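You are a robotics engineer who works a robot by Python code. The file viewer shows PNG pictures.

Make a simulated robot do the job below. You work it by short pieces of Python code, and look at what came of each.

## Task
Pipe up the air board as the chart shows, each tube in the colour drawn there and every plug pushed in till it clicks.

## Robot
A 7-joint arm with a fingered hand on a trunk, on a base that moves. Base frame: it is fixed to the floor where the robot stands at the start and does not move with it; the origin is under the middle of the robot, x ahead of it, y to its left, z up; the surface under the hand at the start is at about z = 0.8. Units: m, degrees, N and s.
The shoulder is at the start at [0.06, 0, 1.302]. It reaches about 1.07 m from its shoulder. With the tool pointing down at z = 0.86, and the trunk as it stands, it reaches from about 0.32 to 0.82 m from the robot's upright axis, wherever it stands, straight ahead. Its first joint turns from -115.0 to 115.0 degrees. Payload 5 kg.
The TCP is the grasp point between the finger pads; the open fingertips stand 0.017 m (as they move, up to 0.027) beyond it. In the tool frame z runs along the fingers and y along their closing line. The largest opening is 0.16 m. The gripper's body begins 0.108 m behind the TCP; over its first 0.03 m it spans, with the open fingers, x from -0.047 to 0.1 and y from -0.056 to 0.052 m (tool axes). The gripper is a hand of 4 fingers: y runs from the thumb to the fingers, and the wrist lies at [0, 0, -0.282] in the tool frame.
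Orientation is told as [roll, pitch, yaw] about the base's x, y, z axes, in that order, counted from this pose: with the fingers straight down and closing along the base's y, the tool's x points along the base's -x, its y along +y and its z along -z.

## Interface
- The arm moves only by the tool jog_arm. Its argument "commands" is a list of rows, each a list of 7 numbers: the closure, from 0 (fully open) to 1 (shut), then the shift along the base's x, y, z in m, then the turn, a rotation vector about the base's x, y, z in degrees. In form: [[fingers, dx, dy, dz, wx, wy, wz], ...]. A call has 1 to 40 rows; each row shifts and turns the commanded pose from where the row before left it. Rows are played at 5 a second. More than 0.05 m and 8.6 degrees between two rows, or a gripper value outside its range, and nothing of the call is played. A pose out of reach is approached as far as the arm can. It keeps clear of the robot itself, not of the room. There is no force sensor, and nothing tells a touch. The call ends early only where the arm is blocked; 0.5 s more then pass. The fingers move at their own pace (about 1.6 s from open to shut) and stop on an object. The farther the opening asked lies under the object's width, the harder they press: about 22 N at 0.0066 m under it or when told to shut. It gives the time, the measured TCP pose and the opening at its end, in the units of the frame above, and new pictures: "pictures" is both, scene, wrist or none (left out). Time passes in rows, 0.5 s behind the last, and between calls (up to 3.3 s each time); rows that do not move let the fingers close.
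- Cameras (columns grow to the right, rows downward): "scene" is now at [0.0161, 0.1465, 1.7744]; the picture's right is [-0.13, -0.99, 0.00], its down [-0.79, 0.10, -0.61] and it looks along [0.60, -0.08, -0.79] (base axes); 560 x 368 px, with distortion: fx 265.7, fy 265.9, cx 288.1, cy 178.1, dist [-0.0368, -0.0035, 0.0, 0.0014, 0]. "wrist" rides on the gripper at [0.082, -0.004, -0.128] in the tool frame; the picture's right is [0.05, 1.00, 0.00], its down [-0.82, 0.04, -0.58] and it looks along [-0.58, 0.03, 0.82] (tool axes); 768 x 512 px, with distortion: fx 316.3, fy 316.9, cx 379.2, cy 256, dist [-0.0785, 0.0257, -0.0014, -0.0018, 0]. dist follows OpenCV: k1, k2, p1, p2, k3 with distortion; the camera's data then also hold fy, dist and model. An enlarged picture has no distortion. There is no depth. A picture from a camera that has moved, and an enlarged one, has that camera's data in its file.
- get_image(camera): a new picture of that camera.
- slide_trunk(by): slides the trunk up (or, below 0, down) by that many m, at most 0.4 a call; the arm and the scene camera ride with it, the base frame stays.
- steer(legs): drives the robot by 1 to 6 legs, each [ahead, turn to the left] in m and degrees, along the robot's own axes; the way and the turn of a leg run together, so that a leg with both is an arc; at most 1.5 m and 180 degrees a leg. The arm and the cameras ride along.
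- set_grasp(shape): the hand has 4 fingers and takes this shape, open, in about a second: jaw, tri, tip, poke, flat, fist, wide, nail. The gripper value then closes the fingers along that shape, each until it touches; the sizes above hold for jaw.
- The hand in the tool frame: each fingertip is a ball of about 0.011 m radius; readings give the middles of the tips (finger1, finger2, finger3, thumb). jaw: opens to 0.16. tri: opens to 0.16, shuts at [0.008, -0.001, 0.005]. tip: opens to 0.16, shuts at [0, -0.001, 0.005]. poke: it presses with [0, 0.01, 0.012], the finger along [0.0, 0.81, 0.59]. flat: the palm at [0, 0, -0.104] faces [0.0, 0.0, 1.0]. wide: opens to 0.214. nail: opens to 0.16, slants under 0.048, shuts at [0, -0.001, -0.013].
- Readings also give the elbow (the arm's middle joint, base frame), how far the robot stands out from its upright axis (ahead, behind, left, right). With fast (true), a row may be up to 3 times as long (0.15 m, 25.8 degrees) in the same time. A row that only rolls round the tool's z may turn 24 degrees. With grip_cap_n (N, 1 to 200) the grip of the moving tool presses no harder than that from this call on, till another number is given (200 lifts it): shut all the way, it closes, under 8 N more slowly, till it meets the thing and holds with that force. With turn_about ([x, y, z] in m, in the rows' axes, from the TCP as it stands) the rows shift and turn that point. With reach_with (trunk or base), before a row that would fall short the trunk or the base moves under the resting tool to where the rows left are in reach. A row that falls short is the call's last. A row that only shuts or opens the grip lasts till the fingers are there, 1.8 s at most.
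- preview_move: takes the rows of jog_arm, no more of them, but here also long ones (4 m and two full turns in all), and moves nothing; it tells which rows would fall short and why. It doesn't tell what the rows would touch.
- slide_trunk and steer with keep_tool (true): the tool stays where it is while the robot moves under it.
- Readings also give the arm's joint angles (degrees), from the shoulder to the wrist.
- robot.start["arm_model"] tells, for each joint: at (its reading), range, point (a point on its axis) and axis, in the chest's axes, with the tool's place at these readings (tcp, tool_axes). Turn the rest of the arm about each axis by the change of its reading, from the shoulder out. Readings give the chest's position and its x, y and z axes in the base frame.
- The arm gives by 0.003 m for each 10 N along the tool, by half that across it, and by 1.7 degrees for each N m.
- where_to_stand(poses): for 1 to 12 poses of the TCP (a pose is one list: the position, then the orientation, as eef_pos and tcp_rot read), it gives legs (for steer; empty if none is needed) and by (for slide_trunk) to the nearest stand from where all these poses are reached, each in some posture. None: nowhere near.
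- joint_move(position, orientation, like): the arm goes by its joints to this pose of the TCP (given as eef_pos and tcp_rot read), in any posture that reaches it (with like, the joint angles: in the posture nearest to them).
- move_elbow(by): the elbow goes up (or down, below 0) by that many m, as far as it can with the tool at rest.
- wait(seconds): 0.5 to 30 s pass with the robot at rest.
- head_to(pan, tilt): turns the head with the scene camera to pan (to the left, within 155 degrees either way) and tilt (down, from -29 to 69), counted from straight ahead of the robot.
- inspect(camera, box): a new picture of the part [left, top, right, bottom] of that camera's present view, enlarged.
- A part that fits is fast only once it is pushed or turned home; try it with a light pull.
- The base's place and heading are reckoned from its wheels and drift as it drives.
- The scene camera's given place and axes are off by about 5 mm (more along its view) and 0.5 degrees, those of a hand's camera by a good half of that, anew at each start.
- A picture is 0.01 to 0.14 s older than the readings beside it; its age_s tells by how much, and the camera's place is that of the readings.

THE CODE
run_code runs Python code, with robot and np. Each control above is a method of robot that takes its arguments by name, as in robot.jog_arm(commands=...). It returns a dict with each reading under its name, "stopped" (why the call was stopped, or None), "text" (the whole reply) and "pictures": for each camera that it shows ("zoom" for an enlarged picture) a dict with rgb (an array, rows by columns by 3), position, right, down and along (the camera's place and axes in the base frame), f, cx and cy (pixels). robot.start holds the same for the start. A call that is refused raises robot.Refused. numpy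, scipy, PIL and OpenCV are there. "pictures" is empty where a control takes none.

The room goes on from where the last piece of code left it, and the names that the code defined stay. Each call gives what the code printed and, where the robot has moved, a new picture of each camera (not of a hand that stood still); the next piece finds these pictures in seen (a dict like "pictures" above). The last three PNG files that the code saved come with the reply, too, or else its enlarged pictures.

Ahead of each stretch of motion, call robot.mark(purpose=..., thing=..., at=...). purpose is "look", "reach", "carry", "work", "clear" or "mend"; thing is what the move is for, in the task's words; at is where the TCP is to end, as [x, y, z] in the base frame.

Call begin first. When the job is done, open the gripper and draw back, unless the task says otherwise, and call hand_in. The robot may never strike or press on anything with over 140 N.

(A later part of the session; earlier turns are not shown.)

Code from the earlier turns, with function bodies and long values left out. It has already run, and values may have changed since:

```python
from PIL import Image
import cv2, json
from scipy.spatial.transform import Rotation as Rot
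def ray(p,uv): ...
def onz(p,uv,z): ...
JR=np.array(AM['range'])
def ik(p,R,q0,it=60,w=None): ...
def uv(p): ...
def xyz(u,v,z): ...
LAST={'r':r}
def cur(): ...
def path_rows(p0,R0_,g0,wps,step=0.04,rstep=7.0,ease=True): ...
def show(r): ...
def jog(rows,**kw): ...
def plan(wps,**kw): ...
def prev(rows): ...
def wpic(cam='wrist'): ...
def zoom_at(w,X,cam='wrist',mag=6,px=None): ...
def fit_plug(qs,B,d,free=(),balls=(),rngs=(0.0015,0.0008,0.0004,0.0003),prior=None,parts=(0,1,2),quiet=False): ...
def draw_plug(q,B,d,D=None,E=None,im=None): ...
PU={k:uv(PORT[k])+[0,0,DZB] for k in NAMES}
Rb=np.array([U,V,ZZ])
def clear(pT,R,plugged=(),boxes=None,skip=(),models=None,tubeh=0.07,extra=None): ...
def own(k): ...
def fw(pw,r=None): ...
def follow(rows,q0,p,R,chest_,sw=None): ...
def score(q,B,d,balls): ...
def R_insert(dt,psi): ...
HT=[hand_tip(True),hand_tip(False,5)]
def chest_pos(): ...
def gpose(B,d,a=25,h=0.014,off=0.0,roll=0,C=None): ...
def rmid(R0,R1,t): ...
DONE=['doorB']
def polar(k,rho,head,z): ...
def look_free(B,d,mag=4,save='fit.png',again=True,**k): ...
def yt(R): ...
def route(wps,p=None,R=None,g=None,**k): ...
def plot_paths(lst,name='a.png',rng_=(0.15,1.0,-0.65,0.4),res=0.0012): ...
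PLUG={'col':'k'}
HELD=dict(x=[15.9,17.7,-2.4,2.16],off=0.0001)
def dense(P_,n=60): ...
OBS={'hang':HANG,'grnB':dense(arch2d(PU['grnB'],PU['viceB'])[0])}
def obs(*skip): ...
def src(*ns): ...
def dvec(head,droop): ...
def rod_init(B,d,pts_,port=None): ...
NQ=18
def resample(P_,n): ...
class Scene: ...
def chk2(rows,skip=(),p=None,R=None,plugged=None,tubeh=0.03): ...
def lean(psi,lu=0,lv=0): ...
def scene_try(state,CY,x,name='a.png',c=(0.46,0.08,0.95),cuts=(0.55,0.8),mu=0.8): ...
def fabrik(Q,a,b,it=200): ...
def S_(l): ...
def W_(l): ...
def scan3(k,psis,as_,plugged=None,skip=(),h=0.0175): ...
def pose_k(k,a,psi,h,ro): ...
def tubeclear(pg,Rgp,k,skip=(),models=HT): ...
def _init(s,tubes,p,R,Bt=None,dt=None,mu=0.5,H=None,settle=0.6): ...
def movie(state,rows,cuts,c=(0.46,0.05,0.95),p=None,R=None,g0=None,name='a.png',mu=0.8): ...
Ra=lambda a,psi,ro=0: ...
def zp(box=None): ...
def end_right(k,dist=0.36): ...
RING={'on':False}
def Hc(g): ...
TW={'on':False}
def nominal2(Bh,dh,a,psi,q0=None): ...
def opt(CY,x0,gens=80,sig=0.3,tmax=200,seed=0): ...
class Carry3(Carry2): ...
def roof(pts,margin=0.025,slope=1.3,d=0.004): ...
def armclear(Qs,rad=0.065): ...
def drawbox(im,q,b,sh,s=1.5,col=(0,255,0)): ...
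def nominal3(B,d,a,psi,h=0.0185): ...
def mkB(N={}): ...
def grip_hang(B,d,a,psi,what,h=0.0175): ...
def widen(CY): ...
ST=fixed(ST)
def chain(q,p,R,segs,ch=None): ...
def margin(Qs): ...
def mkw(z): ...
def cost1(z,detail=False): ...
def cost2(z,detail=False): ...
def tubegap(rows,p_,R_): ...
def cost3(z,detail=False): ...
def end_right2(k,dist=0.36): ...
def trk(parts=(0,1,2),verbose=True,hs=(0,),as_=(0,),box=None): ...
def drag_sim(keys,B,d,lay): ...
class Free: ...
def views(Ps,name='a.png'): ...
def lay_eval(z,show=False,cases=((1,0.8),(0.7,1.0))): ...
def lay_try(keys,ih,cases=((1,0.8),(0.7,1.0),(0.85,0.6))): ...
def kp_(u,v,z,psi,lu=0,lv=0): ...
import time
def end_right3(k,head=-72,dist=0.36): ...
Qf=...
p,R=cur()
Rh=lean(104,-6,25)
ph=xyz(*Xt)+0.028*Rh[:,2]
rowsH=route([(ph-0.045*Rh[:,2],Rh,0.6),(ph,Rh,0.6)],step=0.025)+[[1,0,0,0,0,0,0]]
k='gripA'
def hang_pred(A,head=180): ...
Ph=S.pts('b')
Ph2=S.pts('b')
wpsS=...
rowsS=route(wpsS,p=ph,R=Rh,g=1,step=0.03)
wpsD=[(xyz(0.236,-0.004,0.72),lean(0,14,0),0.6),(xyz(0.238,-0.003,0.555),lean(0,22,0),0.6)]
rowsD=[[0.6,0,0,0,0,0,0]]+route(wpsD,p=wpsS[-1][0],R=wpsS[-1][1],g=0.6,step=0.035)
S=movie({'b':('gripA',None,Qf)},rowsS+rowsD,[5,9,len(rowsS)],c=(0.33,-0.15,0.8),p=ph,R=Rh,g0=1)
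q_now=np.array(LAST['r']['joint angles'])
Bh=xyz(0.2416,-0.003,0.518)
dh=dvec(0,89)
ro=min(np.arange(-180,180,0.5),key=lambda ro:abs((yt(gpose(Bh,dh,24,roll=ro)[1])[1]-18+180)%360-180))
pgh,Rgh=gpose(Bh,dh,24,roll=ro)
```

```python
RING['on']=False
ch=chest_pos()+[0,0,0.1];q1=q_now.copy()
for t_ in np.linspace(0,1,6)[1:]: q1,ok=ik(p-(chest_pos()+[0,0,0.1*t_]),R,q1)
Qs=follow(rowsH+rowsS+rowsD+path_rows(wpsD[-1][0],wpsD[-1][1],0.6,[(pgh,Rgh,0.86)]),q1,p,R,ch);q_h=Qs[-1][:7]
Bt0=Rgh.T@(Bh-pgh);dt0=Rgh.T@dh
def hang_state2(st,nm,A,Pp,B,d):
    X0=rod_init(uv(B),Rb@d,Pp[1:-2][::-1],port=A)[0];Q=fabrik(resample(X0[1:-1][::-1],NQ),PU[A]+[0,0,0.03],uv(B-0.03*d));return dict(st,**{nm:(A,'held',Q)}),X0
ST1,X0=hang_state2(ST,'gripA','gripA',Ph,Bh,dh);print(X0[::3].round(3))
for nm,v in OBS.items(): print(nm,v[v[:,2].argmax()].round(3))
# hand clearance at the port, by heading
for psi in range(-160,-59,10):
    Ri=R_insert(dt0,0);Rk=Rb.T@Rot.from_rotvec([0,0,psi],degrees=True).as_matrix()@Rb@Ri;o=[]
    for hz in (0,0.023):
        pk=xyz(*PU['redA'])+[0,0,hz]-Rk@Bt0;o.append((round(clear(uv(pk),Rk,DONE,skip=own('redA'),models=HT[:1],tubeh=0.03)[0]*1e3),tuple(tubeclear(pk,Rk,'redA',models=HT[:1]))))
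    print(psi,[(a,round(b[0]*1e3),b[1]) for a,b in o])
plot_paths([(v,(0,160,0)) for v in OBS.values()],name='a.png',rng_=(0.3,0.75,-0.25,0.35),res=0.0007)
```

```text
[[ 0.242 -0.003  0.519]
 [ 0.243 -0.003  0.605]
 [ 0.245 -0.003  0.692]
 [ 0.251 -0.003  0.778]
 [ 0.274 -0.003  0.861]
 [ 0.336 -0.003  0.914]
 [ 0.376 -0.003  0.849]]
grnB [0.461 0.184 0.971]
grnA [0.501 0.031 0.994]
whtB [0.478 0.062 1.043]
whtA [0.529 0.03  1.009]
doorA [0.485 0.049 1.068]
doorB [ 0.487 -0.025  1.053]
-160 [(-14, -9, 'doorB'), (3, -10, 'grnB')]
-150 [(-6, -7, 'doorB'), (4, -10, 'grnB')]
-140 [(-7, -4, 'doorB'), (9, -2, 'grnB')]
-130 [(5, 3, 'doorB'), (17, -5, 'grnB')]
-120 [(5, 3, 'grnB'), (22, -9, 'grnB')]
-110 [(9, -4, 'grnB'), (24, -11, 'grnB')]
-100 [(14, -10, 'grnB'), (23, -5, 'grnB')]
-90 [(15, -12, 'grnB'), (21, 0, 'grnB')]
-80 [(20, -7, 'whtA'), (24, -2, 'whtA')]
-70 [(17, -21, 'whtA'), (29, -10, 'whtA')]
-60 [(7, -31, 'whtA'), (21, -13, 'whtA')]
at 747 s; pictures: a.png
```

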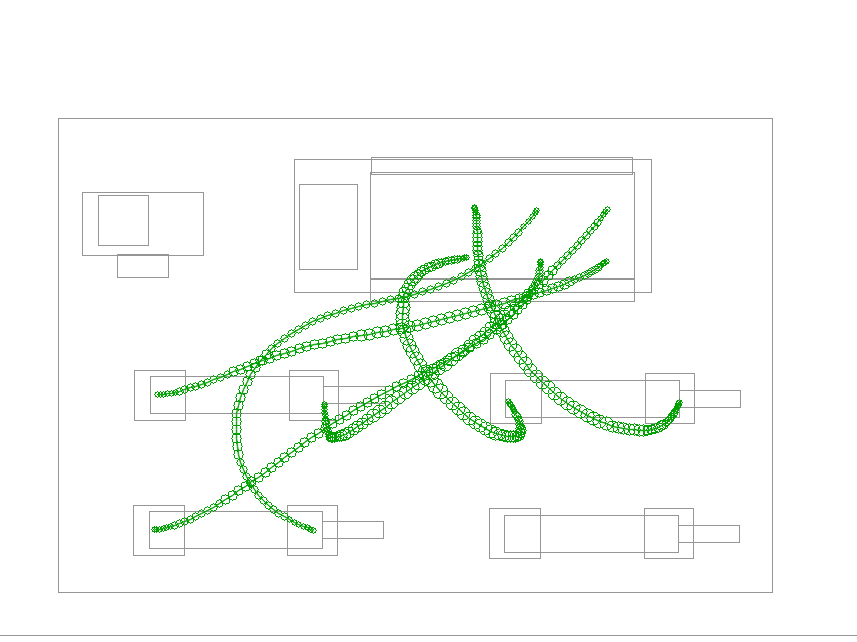

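```python
def mkA(X0,**kw):
    CY=widen(Carry3('redA',X0,36,-120,K=8,port='gripA',psir=(-130,-112),wsoft=2.,soft=obs(),**kw));CY.roof=roof(obs(),margin=0.033);CY.until=27;CY.wcross=0
    CY.gates=[(28,np.array([0.655,0.105,0.955]),0.015),(30,np.array([0.64,0.088,0.91]),0.012),(32,np.array([0.603,0.075,0.895]),0.008)];return CY
CY=mkA(X0,Bt=Bt0,dt=dt0,p=pgh,R=Rgh,q0=q_h,chest=ch)
keys=[(0.21,0.04,0.66,-5,16,-12),(0.20,0.09,0.84,-12,18,-35),(0.26,0.14,0.99,7,10,-55),(0.42,0.18,1.05,25,0,-64),(0.56,0.16,1.03,8,-12,-85),(0.63,0.13,1.0,-4,-7,-105),(0.655,0.10,0.95,-6,-4,-116),(0.62,0.08,0.90,-5,2,-120)]
t0=time.time();x=opt(CY,CY.line(keys),gens=120,tmax=240);print(x[:-1].reshape(-1,6).round(3),x[-1],time.time()-t0)
```

```text
40 15.51 17.37 s 0.33 | 80 12.75 13.17 s 0.19 | 120 11.18 11.54 s 0.27 | {'rate': 0.0, 'len': 10.0, 'joints': 0.0, 'rigid': 0.0, 'soft': 0.5, 'hinge': 0.0, 'other': 0.7, 'hand': 0.0, 'cross': 0.0, 'end': 0.0, 'psi': 0.0}
hinge -1 -1 -2 -2 -2 -2 -2 -2 -2 -2 -1 1 2 2 3 3 3 3 3 3 3 3 3 3 2 2 2 2 3 3 3 3 2 1 1 0 0 0 0 0
other -1 -1 -1 -1 0 1 2 3 3 2 2 1 1 0 -1 -2 -3 -4 -4 -5 -5 -6 -6 -6 -6 -6 -5 -5 -5 -4 -4 -3 -2 -1 -1 0 0 0 0 0
rigid 80 83 92 98 106 50 50 50 49 50 50 50 50 50 50 50 50 50 50 50 50 50 50 50 50 50 50 50 50 45 32 23 25 18 13 11
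soft 35 35 35 35 35 35 35 35 35 35 35 35 30 35 35 35 35 35 35 33 33 35 35 35 35 35 35 35 35 35 35 35 29 17 5 -1
tube-hand 5 4 1 2 4 4 3 4 6 13 22 29 30 30 31 31 31 32 32 32 32 32 32 32 32 31 31 31 32 32 32 31 31 31 27 26
tube-tube 50 50 50 50 50 50 50 50 50 50 50 49 46 50 50 50 50 50 50 50 50 50 50 49 41 33 26 21 15 11 7 4 3 3 5 3 3 3 3 3
q min [-96.  28. -70.  59.  23. -68. -87.] max [-42. 110.   3. 142.  60.  94.  -1.] end [-62.  88. -64.  67.  27.  91.  -1.] psi -129 length 1.07 end [ 0.376 -0.003  0.849]
[[   0.17    0.06    0.65  -16.75   14.26   -2.99]
 [   0.17    0.12    0.81   -5.49   26.66  -20.65]
 [   0.24    0.16    0.95    7.     18.84  -38.68]
 [   0.38    0.16    1.02   20.87   -1.65  -56.27]
 [   0.52    0.14    1.03   11.38  -14.05  -80.21]
 [   0.6     0.12    1.     -1.23  -17.52  -92.22]
 [   0.65    0.11    0.96   -3.56  -20.62  -98.06]
 [   0.62    0.09    0.91   -4.36   -4.66 -117.57]]
roof [0, 0, 0, 0, 0, 0, 0, 0, 0, 0, 0, 0, 0, 0, 0, 0, 0, 0, 0, 0, 0, 0, 0, 0, 0, 0, 0]
cost 11.2
[[   0.168    0.061    0.654  -16.754   14.259   -2.986]
 [   0.172    0.115    0.809   -5.494   26.656  -20.651]
 [   0.244    0.159    0.948    7.      18.844  -38.675]
 [   0.379    0.163    1.022   20.87    -1.652  -56.274]
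 [   0.522    0.141    1.032   11.381  -14.055  -80.207]
 [   0.603    0.124    0.998   -1.232  -17.516  -92.222]
 [   0.651    0.109    0.961   -3.556  -20.617  -98.061]
 [   0.625    0.09     0.912   -4.355   -4.658 -117.568]] -128.69973795112892 156.35302472114563
at 747 s; pictures: a.png
```

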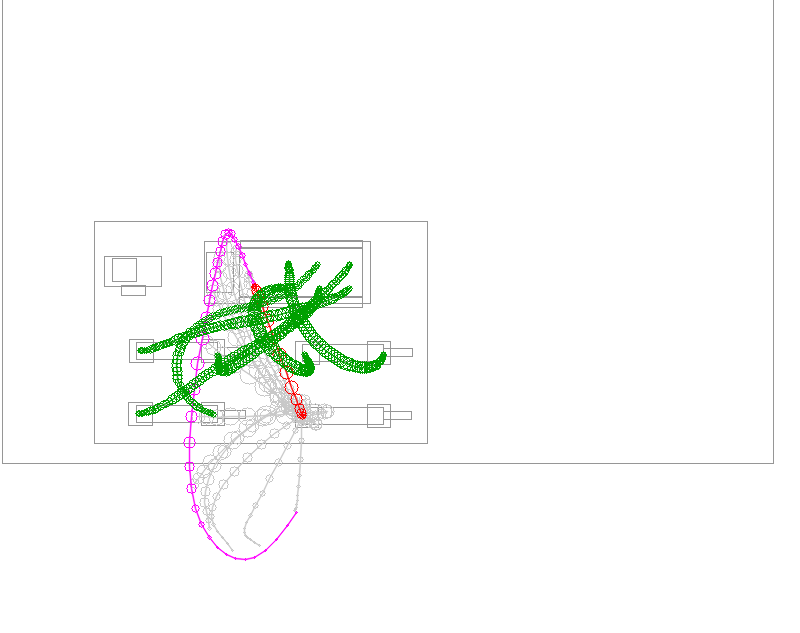

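```python
xA=x.copy();TW['on']=True
t0=time.time();S=scene_try(ST1,CY,xA,c=(0.48,0.08,0.95));print(time.time()-t0)
rowsA=CY.rows(xA);Qs=follow(rowsA,q_h,pgh,Rgh,ch);print(Qs[::4].round(0))
```

```text
hinge -1 -1 -1 -1 -1 -1 -1 -2 -2 -3 -1 0 1 2 3 3 4 5 5 6 6 6 6 5 5 4 4 4 4 4 4 3 2 1 1 0 0 0 0 -1 -1 -1
 other -1 -2 -1 -1 -1 -1 -1 -1 -1 0 0 0 0 0 0 0 -1 -1 -1 -2 -2 -2 -3 -3 -4 -4 -4 -4 -5 -5 -5 -5 -4 -3 -2 -1 -1 -1 -1 -1 -1 -1
 tension dN 1 1 1 1 2 2 2 2 2 2 2 2 2 2 2 2 2 3 3 3 3 4 4 4 4 4 4 4 4 4 4 4 4 4 4 4 4 4 4 3 4 4
27.146705150604248
[[-42. 109.  -6. 110.  26. -68. -50.   1.]
 [-60.  84.   3. 129.  51. -39. -71.   1.]
 [-67.  52.  -9. 140.  60.   1. -87.   1.]
 [-96.  34. -46. 142.  47.  26. -69.   1.]
 [-91.  33. -55. 134.  55.  24. -61.   1.]
 [-90.  62. -67. 107.  41.  47. -29.   1.]
 [-84.  79. -70.  90.  37.  55. -13.   1.]
 [-74.  85. -70.  75.  33.  68.  -5.   1.]
 [-61.  89. -66.  59.  23.  94.  -1.   1.]]
at 747 s; pictures: a.png
```

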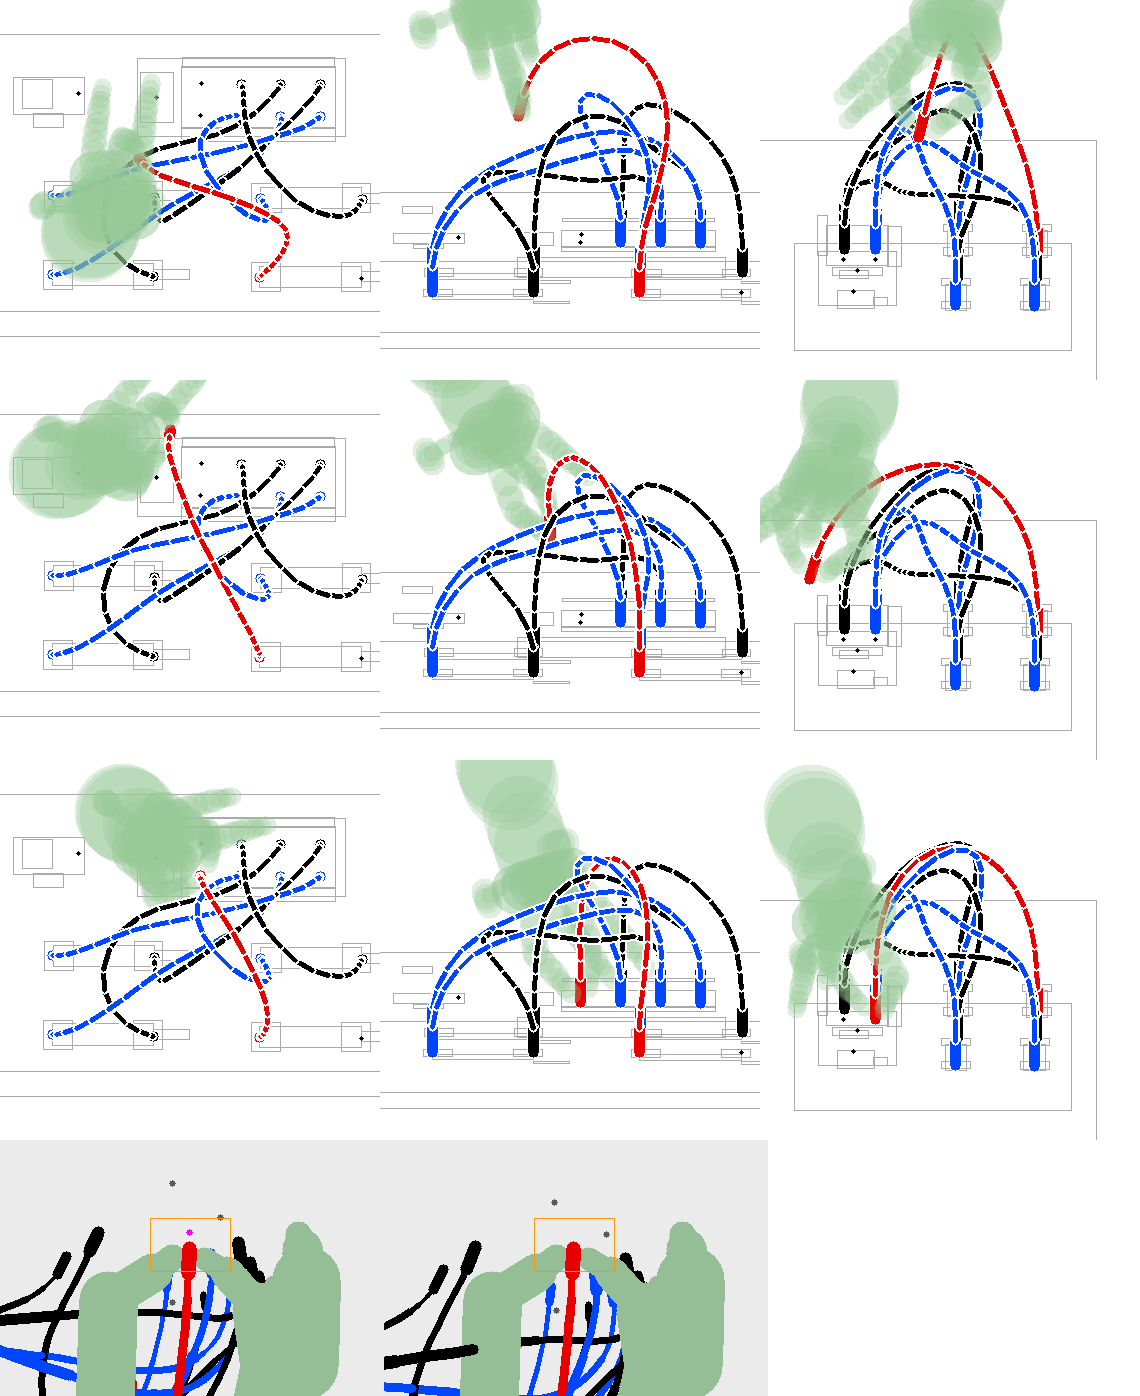

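```python
robot.mark(purpose='reach',thing='free length of the blue tube, to swing its other plug to the front',at=list(map(float,ph)))
r=robot.slide_trunk(by=0.1,keep_tool=True);LAST['r']=r;show(r)
RING['on']=True
rowsH=route([(ph-0.045*Rh[:,2],Rh,0.6),(ph,Rh,0.6)],step=0.025)+[[1,0,0,0,0,0,0]]
t=prev(rowsH+rowsS+rowsD)
if 'every row' in t:
    r=jog(rowsH,grip_cap_n=10)
```

```text
t 748.6 stop None uvz [ 0.3993 -0.2009  1.0125] rot [-0.1, -20.1, 107.9] open 0.0617 q [-3.6, 40.7, -26.8, 109.9, -120.6, -63.8, -51.4] chest [-0.076, 0.0007, 1.3043]
35 rows: every row is in reach
fingertips at the last pose, as now bent (base frame): [[0.156, 0.18, 0.558], [0.216, 0.113, 0.55], [0.209, 0.198, 0.58], [0.242, 0.031, 0.552]]
t 753.1 stop None uvz [ 0.4169 -0.1839  0.8913] rot [-0.4, -25.8, 122.1] open 0.0 q [0.8, 59.2, -19.5, 96.9, -118.8, -64.6, -63.2] chest [-0.076, 0.0006, 1.3043]
at 753 s; pictures: scene, wrist
```

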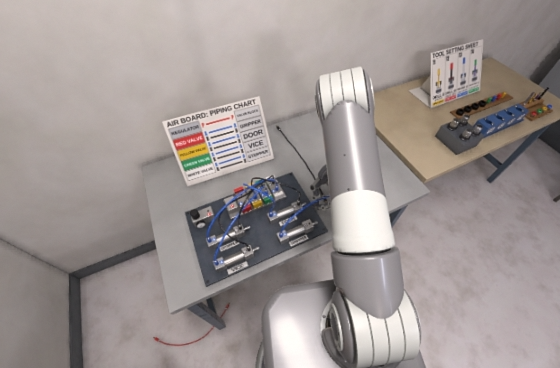

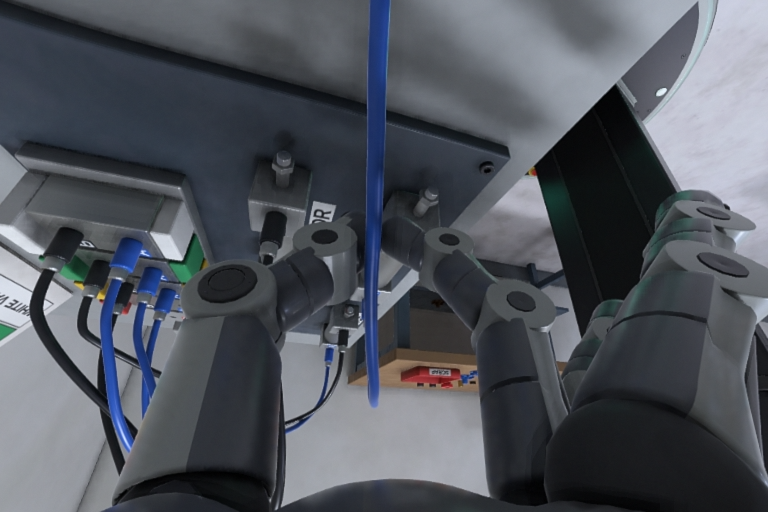

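```python
rowsS=route(wpsS,g=1,step=0.028)
robot.mark(purpose='carry',thing='free end of the blue tube over the front edge, to hang for an end-on grip',at=list(map(float,wpsS[-1][0])))
r=jog(rowsS,grip_cap_n=10)
```

```text
t 757.0 stop None uvz [ 0.234  -0.0086  0.8159] rot [0.2, -2.7, 17.8] open 0.0 q [-37.0, 61.5, -17.4, 144.1, -20.9, -35.7, -42.9] chest [-0.0762, 0.0018, 1.3078]
at 757 s; pictures: scene, wrist
```

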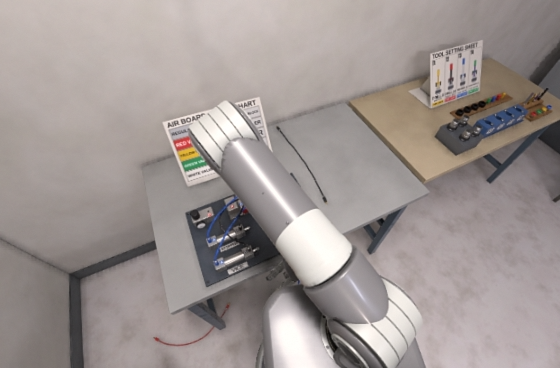

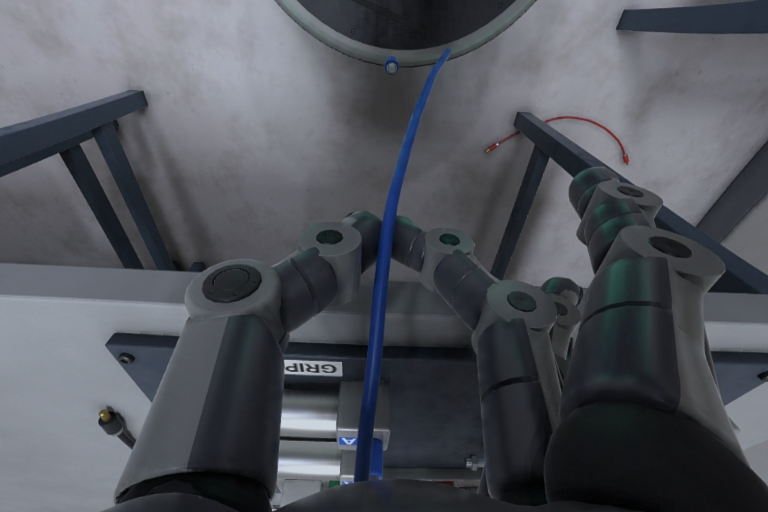

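```python
w=fw(wpic());Image.fromarray(w['rgb']).save('w.png');print(w.get('age_s'))
```

```text
0.131
at 760 s; pictures: w.png
```

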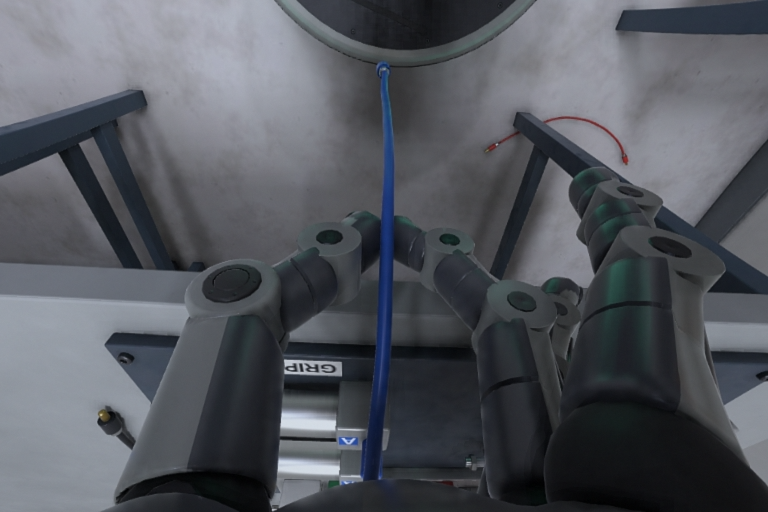

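```python
robot.mark(purpose='reach',thing='hanging blue plug for red valve A',at=list(map(float,pgh)))
rowsD=[[0.8,0,0,0,0,0,0],[0.6,0,0,0,0,0,0]]+route([(xyz(0.232,-0.004,0.74),lean(0,13,0),0.55),(xyz(0.230,-0.003,0.64),lean(0,19,0),0.55)],g=0.6,step=0.03)
t=prev(rowsD)
if 'every row' in t: r=jog(rowsD,grip_cap_n=10)
```

```text
9 rows: every row is in reach
fingertips at the last pose, as now bent (base frame): [[0.162, 0.15, 0.626], [0.217, 0.079, 0.635], [0.214, 0.174, 0.647], [0.222, 0.061, 0.636]]
t 763.6 stop None uvz [ 0.228  -0.0008  0.6414] rot [-0.2, -19.3, 18.2] open 0.0707 q [-40.6, 97.6, -9.7, 125.9, 18.2, -71.8, -43.8] chest [-0.0771, 0.0002, 1.3049]
at 764 s; pictures: scene, wrist
```

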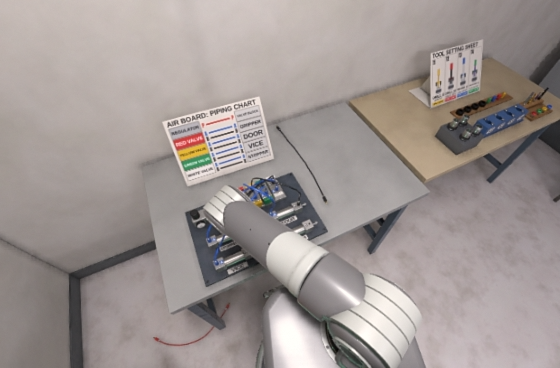

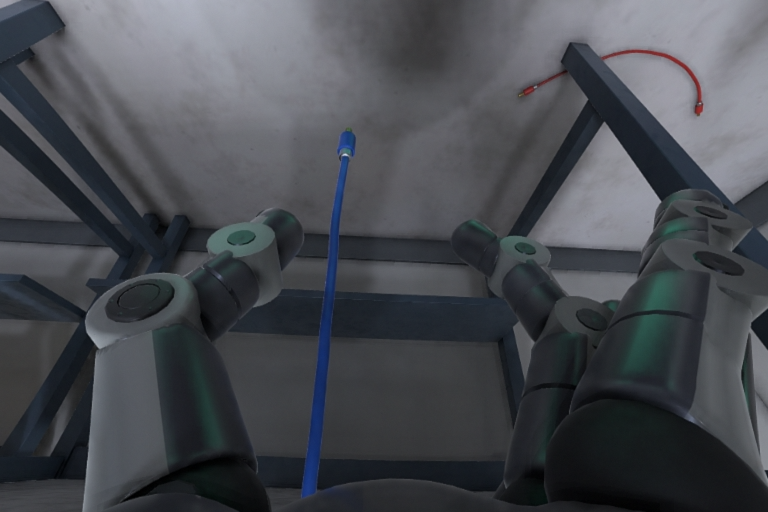

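```python
RING['on']=False
w=fw(wpic());Image.fromarray(w['rgb']).save('w.png')
im=w['rgb'].astype(int);m=(im[...,2]-im[...,0]>40)&(im[...,2]>70);ys,xs=np.where(m[:250,250:500]);y0=ys.min();c=(xs[ys<y0+6].mean()+250,y0+4);print(c)
Bg=onz(w,c,0.52);print(uv(Bg))
res=look_free(Bg,dvec(0,87),mag=6)
```

```text
(np.float64(348.6056338028169), np.int64(130))
[ 0.2502 -0.024   0.52  ]
no pin seen
at 765 s; pictures: w.png, fit.png
```

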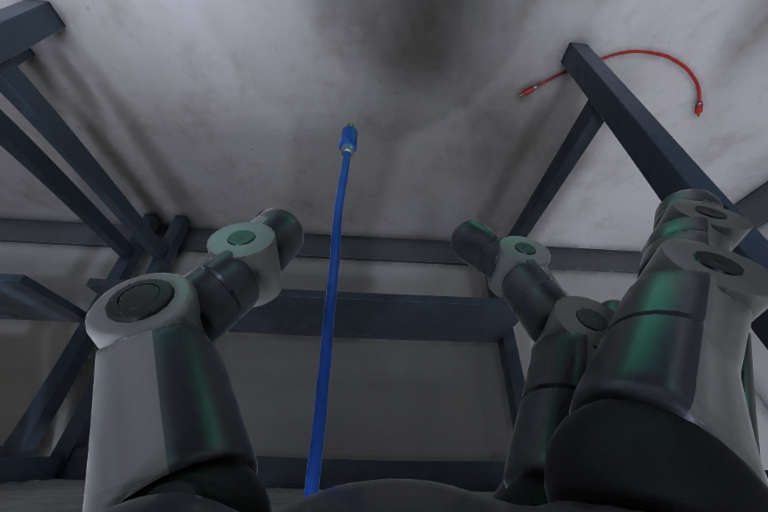

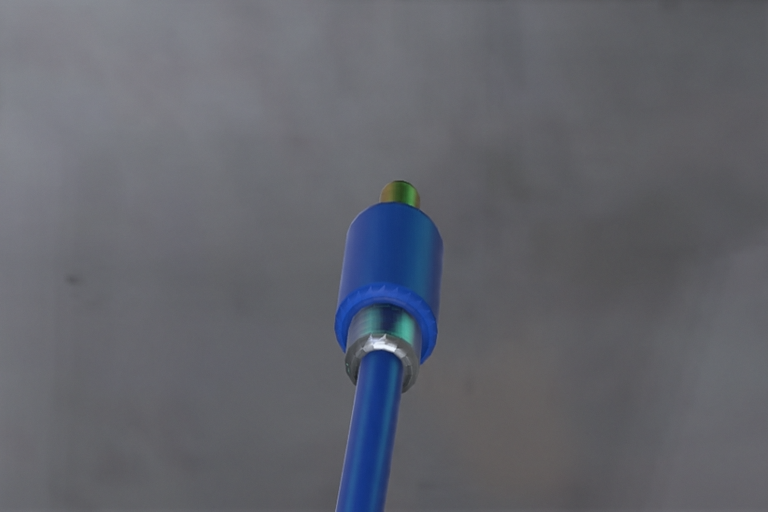

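```python
def fit_hang(Bg,dg,wpx=None):
    w=fw(wpic());q=fw(zoom_at(w,Bg-0.007*dg,mag=6));im=q['rgb'].astype(int)
    m=(im[...,2]-im[...,0]>35)&(im[...,2]>60) if PLUG['col']=='b' else im.max(2)<50
    wd=m.sum(1);rows_=np.where(wd>0.9*wd.max())[0];y0=np.where(wd>10)[0].min();wpx=np.median(wd[rows_]);cx=np.where(m[rows_[0]])[0].mean()
    o,rr=ray(q,(cx,y0+0.38*wpx));B0=o+rr*(q['f']*0.014/wpx+0.007)/(rr@q['along']);best=None
    for a1 in(0,-8,8):
        for dz in(0,-0.008,0.008):
            try: b,dd,D_,E_=fit_plug([q],B0+dz*rr,Rot.from_rotvec(np.radians(a1)*q['right']).apply(dg),rngs=(0.002,0.001,0.0005,0.0003),quiet=True);s=score(q,b,dd,())
            except Exception as e: continue
            if best is None or s>best[0]: best=(s,b,dd,E_)
    s,b,dd,E_=best;Image.fromarray(draw_plug(q,b,dd,None,E_[0])).save('fit.png');print('score %.0f'%s,uv(b),Rb@dd);return b,dd
B,d=fit_hang(Bg,dvec(0,88))
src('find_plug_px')
```

```text
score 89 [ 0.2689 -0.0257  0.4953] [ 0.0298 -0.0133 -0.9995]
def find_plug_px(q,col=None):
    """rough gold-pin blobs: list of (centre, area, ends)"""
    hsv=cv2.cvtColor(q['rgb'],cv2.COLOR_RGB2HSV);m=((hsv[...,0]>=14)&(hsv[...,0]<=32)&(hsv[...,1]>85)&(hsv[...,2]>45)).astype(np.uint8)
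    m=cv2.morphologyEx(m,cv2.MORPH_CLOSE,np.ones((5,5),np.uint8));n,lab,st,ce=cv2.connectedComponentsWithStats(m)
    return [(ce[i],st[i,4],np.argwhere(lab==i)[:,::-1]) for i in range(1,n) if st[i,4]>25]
at 765 s; pictures: fit.png
```

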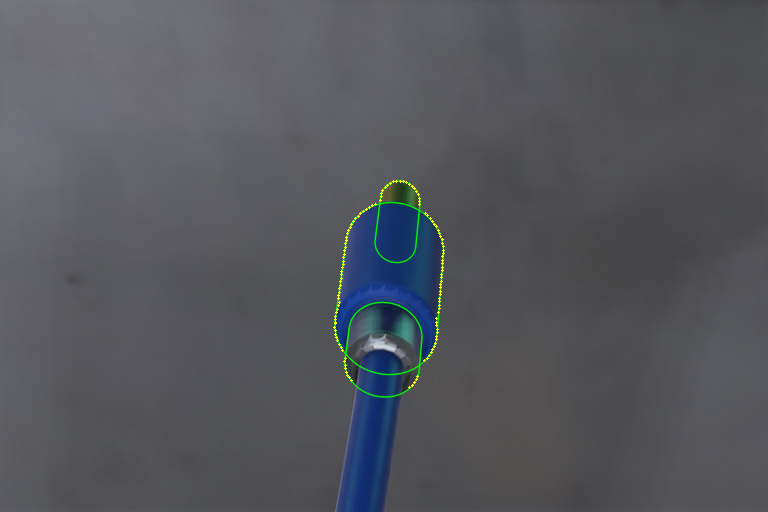

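```python
HUE={'hi':58}
def find_plug_px(q,col=None):
    hsv=cv2.cvtColor(q['rgb'],cv2.COLOR_RGB2HSV);m=((hsv[...,0]>=14)&(hsv[...,0]<=HUE['hi'])&(hsv[...,1]>85)&(hsv[...,2]>40)).astype(np.uint8)
    m=cv2.morphologyEx(m,cv2.MORPH_CLOSE,np.ones((5,5),np.uint8));n,lab,st,ce=cv2.connectedComponentsWithStats(m)
    return [(ce[i],st[i,4],np.argwhere(lab==i)[:,::-1]) for i in range(1,n) if st[i,4]>25]
ro=min(np.arange(-180,180,0.5),key=lambda ro:abs((yt(gpose(B,d,24,roll=ro)[1])[1]-18+180)%360-180));pgh,Rgh=gpose(B,d,24,roll=ro);print(uv(pgh),ro)
p,R=cur()
rws=route([(0.45*p+0.55*pgh+0.006*Rgh[:,0],rmid(R,Rgh,0.4),0.7),(pgh,Rgh,0.86)],step=0.022,rstep=6.5)
Qs=follow(rws,LAST['r']['joint angles'],p,R,chest_pos());print(Qs[-1].round(0));armclear(Qs)
Bt0=Rgh.T@(B-pgh);dt0=Rgh.T@d
Ph1=Ph.copy();Ph1[:,0]+=np.linspace(0,0.027,len(Ph));Ph1[:,1]-=np.linspace(0,0.023,len(Ph))
ST1,X0=hang_state2(ST,'gripA','gripA',Ph1,B,d)
CY=mkA(X0,Bt=Bt0,dt=dt0,p=pgh,R=Rgh,q0=Qs[-1][:7]);CY.psir=(-124,-112)
x=xA.copy();x[-1]=-124;CY.show(x);rowsA=CY.rows(x);print(max(np.linalg.norm(r_[1:4]) for r_ in rowsA),max(np.linalg.norm(r_[4:7]) for r_ in rowsA))
prev(rws);print(robot.preview_move(commands=[[0.86]+list(pgh-p)+list(Rot.from_matrix(Rgh@R.T).as_rotvec(degrees=True))]+rowsA)['text'])
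```

```text
[ 0.2645 -0.0244  0.5129] -156.0
[-39. 116. -11. 100.  22. -69. -46.   1.]
 arm 130 120 109 99 90 80 72 69 | elbow [0.3  0.12 1.1 ] wrist [ 0.14 -0.02  0.77]
{'rate': 23.2, 'len': 10.7, 'joints': 0.0, 'rigid': 0.0, 'soft': 1.3, 'hinge': 0.0, 'other': 0.7, 'hand': 0.2, 'cross': 0.0, 'end': 0.0, 'psi': 0.0}
hinge 0 -1 -2 -2 -2 -2 -2 -2 -2 -2 -1 1 2 2 3 3 3 3 3 3 3 3 3 3 2 2 2 2 3 3 3 3 2 1 1 0 0 0 0 0
other -1 -2 -2 -1 0 1 2 3 3 2 2 1 1 0 -1 -2 -3 -4 -4 -5 -5 -6 -6 -6 -6 -6 -5 -5 -5 -4 -4 -3 -2 -1 -1 -1 0 0 0 0
rigid 77 75 87 97 107 50 50 50 49 50 50 50 50 50 50 50 50 50 50 50 50 50 50 50 50 50 50 50 50 45 32 23 25 18 13 11
soft 35 35 35 35 35 35 35 35 35 35 35 35 30 35 35 35 35 35 35 33 33 35 35 35 35 35 35 35 35 35 35 35 28 14 1 -5
tube-hand 8 2 -2 -1 3 6 3 4 6 13 22 29 30 30 31 31 31 32 32 32 32 32 32 32 32 31 31 31 32 32 32 31 31 30 26 25
tube-tube 50 50 50 50 50 50 50 50 50 50 50 49 46 50 50 50 50 50 50 50 50 50 50 49 41 33 26 21 15 11 7 4 3 3 5 3 3 3 3 3
q min [-95.  28. -69.  58.  22. -67. -84.] max [-42. 112.   2. 142.  57.  93.  -1.] end [-63.  87. -63.  69.  27.  88.  -4.] psi -124 length 1.11 end [ 0.376 -0.003  0.849]
[[   0.17    0.06    0.65  -16.75   14.26   -2.99]
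 [   0.17    0.12    0.81   -5.49   26.66  -20.65]
 [   0.24    0.16    0.95    7.     18.84  -38.68]
 [   0.38    0.16    1.02   20.87   -1.65  -56.27]
 [   0.52    0.14    1.03   11.38  -14.05  -80.21]
 [   0.6     0.12    1.     -1.23  -17.52  -92.22]
 [   0.65    0.11    0.96   -3.56  -20.62  -98.06]
 [   0.62    0.09    0.91   -4.36   -4.66 -117.57]]
roof [0, 0, 0, 0, 0, 0, 0, 0, 0, 0, 0, 0, 0, 0, 0, 0, 0, 0, 0, 0, 0, 0, 0, 0, 0, 0, 0]
cost 36.2
0.055064653202917084 7.616534777975931
8 rows: would fall short: row 8 (row 8: the arm would meet the robot's body; short by 0.01 m and 1.0 degrees; the last pose is in reach with the trunk moved by -0.05 m; with reach_with the robot looks for a place from which the rows are in reach)
fingertips at the last pose, as now bent (base frame): [[0.189, 0.166, 0.511], [0.248, 0.102, 0.506], [0.241, 0.182, 0.537], [0.276, 0.012, 0.509]]
would fall short: row 1 (row 1: the arm would meet the robot's body; short by 0.012 m and 1.0 degrees; another posture of the arm reaches the last pose; with reach_with the robot looks for a place from which the rows are in reach)
fingertips at the last pose, as now bent (base frame): [[0.654, 0.241, 0.902], [0.568, 0.228, 0.895], [0.638, 0.189, 0.926], [0.478, 0.255, 0.897]]
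at 765 s; pictures: scene, wrist, a.png
```

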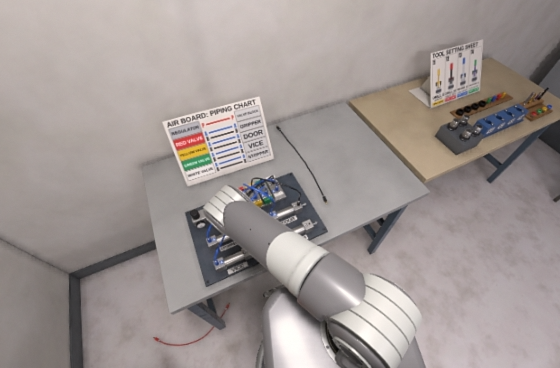

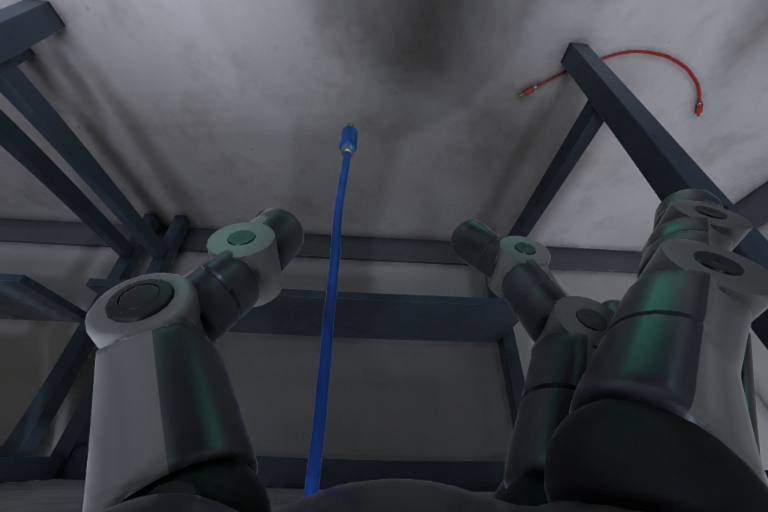

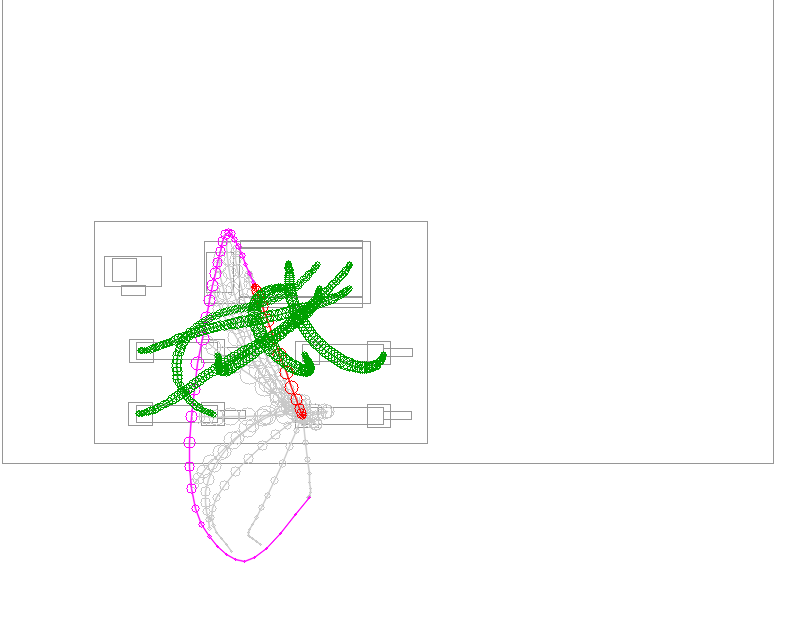

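```python
ch=chest_pos()+[0,0,-0.03]
rws=route([(pgh,Rgh,0.86)],p=p+[0,0,-0.03],R=R,g=0.55,step=0.022,rstep=6.5)
Qs=follow(rws,LAST['r']['joint angles'],p+[0,0,-0.03],R,ch);print(Qs[-1].round(0))
def mkA(X0,**kw):
    CY=widen(Carry3('redA',X0,38,-120,K=8,port='gripA',psir=(-125,-115),wsoft=2.,soft=obs(),**kw));CY.roof=roof(obs(),margin=0.033);CY.until=28;CY.wcross=0
    CY.gates=[(30,np.array([0.655,0.105,0.95]),0.015),(32,np.array([0.64,0.088,0.91]),0.012),(34,np.array([0.603,0.075,0.895]),0.008)];return CY
CY=mkA(X0,Bt=Bt0,dt=dt0,p=pgh,R=Rgh,q0=Qs[-1][:7],chest=ch)
x=xA.copy();x[-1]=-124;x[:3]=[0.19,0.045,0.635]
t0=time.time();x=opt(CY,x,gens=70,sig=0.15,tmax=200);print(time.time()-t0);xA2=x.copy()
rowsA=CY.rows(x);print(max(np.linalg.norm(r_[1:4]) for r_ in rowsA),max(np.linalg.norm(r_[4:7]) for r_ in rowsA))
```

```text
[-39. 112. -11. 106.  22. -72. -45.   1.]
40 11.88 11.99 s 0.24 | {'rate': 0.0, 'len': 10.0, 'joints': 0.0, 'rigid': 0.0, 'soft': 1.0, 'hinge': 0.0, 'other': 0.7, 'hand': 0.0, 'cross': 0.0, 'end': 0.0, 'psi': 0.0}
hinge 0 -1 -1 -2 -2 -2 -2 -2 -2 -2 -1 -1 0 1 2 3 3 3 3 3 3 3 3 3 3 2 2 2 2 3 3 4 4 3 2 1 1 0 0 0 0 0
other -1 -2 -2 -2 -1 0 1 2 3 3 2 2 1 0 0 -1 -2 -3 -3 -4 -5 -5 -5 -5 -5 -5 -5 -5 -5 -5 -5 -4 -4 -3 -2 -2 -1 -1 0 0 0 0
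rigid 79 77 83 91 95 96 50 50 47 50 50 50 50 50 50 50 50 50 50 50 50 50 50 50 50 50 50 50 50 50 50 44 33 24 24 20 14 11
soft 35 35 35 35 35 35 35 35 35 35 35 35 35 28 35 35 35 35 35 35 34 33 35 35 35 35 35 35 35 35 35 35 35 35 34 18 3 -4
tube-hand 9 5 2 1 2 4 2 3 6 9 15 23 29 30 30 31 31 31 32 32 32 32 32 32 32 32 32 31 32 32 32 32 32 31 31 31 27 25
tube-tube 50 50 50 50 50 50 50 50 50 50 50 50 45 45 50 50 50 50 50 50 50 50 50 50 50 44 37 32 27 22 17 12 8 4 2 3 5 4 3 3 3 3
q min [-99.  26. -72.  55.  18. -70. -92.] max [-41. 109.   3. 143.  63.  99.  -1.] end [-64.  85. -66.  70.  25.  91.  -6.] psi -125 length 1.09 end [ 0.376 -0.003  0.849]
[[   0.18    0.05    0.63  -16.09   10.73   -4.19]
 [   0.18    0.12    0.8    -6.18   25.73  -19.24]
 [   0.25    0.16    0.94    9.09   20.    -35.01]
 [   0.38    0.16    1.02   21.65   -1.1   -56.25]
 [   0.52    0.14    1.03   12.74  -15.35  -79.41]
 [   0.6     0.12    1.      1.1   -17.87  -90.15]
 [   0.64    0.11    0.96   -4.02  -19.32  -99.78]
 [   0.63    0.09    0.92   -6.14   -3.68 -119.73]]
roof [0, 0, 0, 0, 0, 0, 0, 0, 0, 0, 0, 0, 0, 0, 0, 0, 0, 0, 0, 0, 0, 0, 0, 0, 0, 0, 0, 0]
cost 11.7
93.94792461395264
0.04578062151315633 7.534556111497913
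at 765 s; pictures: a.png
```

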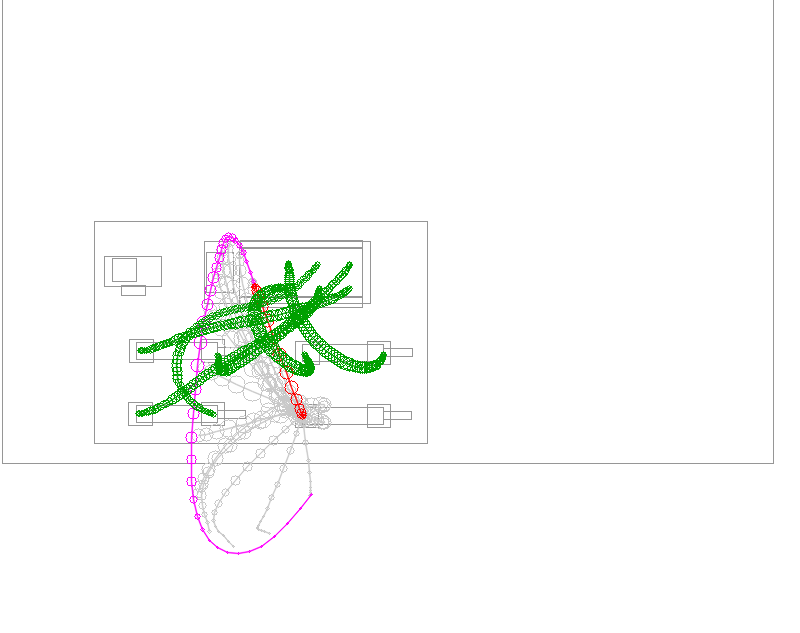

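```python
robot.mark(purpose='reach',thing='hanging blue plug for red valve A',at=list(map(float,pgh)))
r=robot.slide_trunk(by=-0.03);LAST['r']=r;show(r)
B,d=fit_hang(B,d)
ro=min(np.arange(-180,180,0.5),key=lambda ro:abs((yt(gpose(B,d,24,roll=ro)[1])[1]-18+180)%360-180));pgh,Rgh=gpose(B,d,24,roll=ro);print(uv(pgh),ro)
p,R=cur()
rws=route([(0.45*p+0.55*pgh+0.006*Rgh[:,0],rmid(R,Rgh,0.4),0.7),(pgh,Rgh,0.86)],step=0.022,rstep=6.5)
Qs=follow(rws,LAST['r']['joint angles'],p,R,chest_pos())
CY=mkA(X0,Bt=Rgh.T@(B-pgh),dt=Rgh.T@d,p=pgh,R=Rgh,q0=Qs[-1][:7]);rowsA=CY.rows(xA2)
prev(rws);print(robot.preview_move(commands=[[0.86]+list(pgh-p)+list(Rot.from_matrix(Rgh@R.T).as_rotvec(degrees=True))]+rowsA)['text'])
armclear(follow(rowsA,Qs[-1][:7],pgh,Rgh,chest_pos()))
```

```text
t 765.6 stop None uvz [ 0.2298 -0.0012  0.6115] rot [-0.3, -19.2, 18.2] open 0.071 q [-40.6, 97.5, -9.7, 125.9, 18.2, -71.7, -43.8] chest [-0.076, 0.0015, 1.2753]
score 99 [ 0.2679 -0.0255  0.4948] [ 0.0201 -0.0142 -0.9997]
[ 0.2636 -0.0242  0.5124] -145.0
6 rows: every row is in reach
fingertips at the last pose, as now bent (base frame): [[0.187, 0.167, 0.512], [0.245, 0.103, 0.506], [0.239, 0.183, 0.537], [0.274, 0.013, 0.509]]
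every row is in reach
fingertips at the last pose, as now bent (base frame): [[0.652, 0.239, 0.903], [0.566, 0.228, 0.896], [0.635, 0.187, 0.928], [0.476, 0.256, 0.898]]
 arm 75 96 120 140 154 170 177 170 173 185 205 227 243 253 258 257 253 247 241 235 229 222 216 209 203 197 192 188 185 186 185 178 167 154 144 133 122 115 | elbow [0.28 0.26 1.29] wrist [0.64 0.16 1.16]
at 766 s; pictures: scene, wrist, fit.png
```

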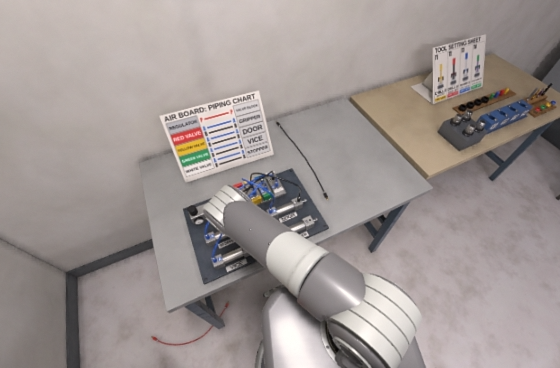

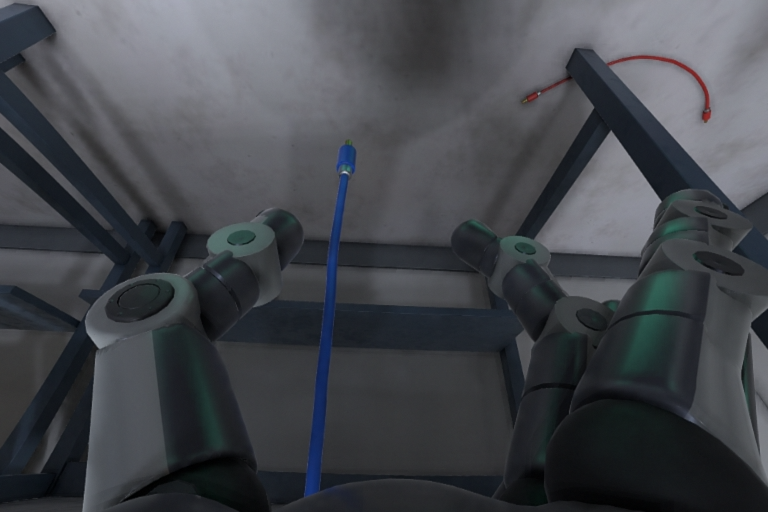

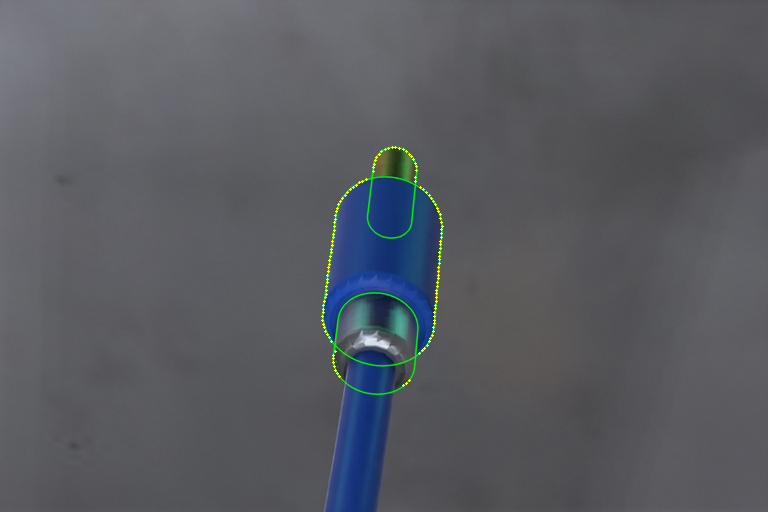

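```python
res=grip_hang(B,d,24,0,'hanging blue plug for red valve A');print(res,LAST['r']['opening'],HELD.get('x'))
```

```text
7 rows: every row is in reach
fingertips at the last pose, as now bent (base frame): [[0.187, 0.167, 0.515], [0.245, 0.103, 0.51], [0.239, 0.183, 0.541], [0.274, 0.013, 0.513]]
63 61 63 68 76 80 80 ('palm', 'table')
t 768.3 stop None uvz [ 0.2618 -0.025   0.5157] rot [-0.7, -25.1, 18.4] open 0.0255 q [-25.4, 109.6, -6.4, 106.5, 18.9, -71.7, -58.7] chest [-0.076, 0.0014, 1.2763]
t 768.3 sc 111 a 23.9 skew 0.0 h 17.03 off -1.03 y 0.95 open 0.0255
t 769.2 stop None uvz [ 0.2641 -0.0237  0.5163] rot [-0.7, -25.1, 18.4] open 0.0204 q [-25.5, 109.5, -6.4, 106.4, 18.9, -71.4, -58.8] chest [-0.076, 0.0015, 1.2763]
t 769.2 sc 109 a 23.8 skew 0.0 h 17.02 off 0.49 y 0.22 open 0.0204
t 770.5 stop None uvz [ 0.264  -0.0237  0.5162] rot [-0.7, -25.1, 18.4] open 0.0104 q [-25.5, 109.5, -6.4, 106.4, 18.9, -71.4, -58.8] chest [-0.076, 0.0015, 1.2763]
t 770.5 sc 67 n [35, 41, 10] h 16.13 a 23.6 skew -2.8 y 2.73
(array([0.2615, 0.0608, 0.4964]), array([ 0.0425, -0.0487, -0.9979])) 0.0104 [16.1291 23.6489 -2.7754  2.7306]
at 770 s; pictures: scene, wrist, fit.png
```

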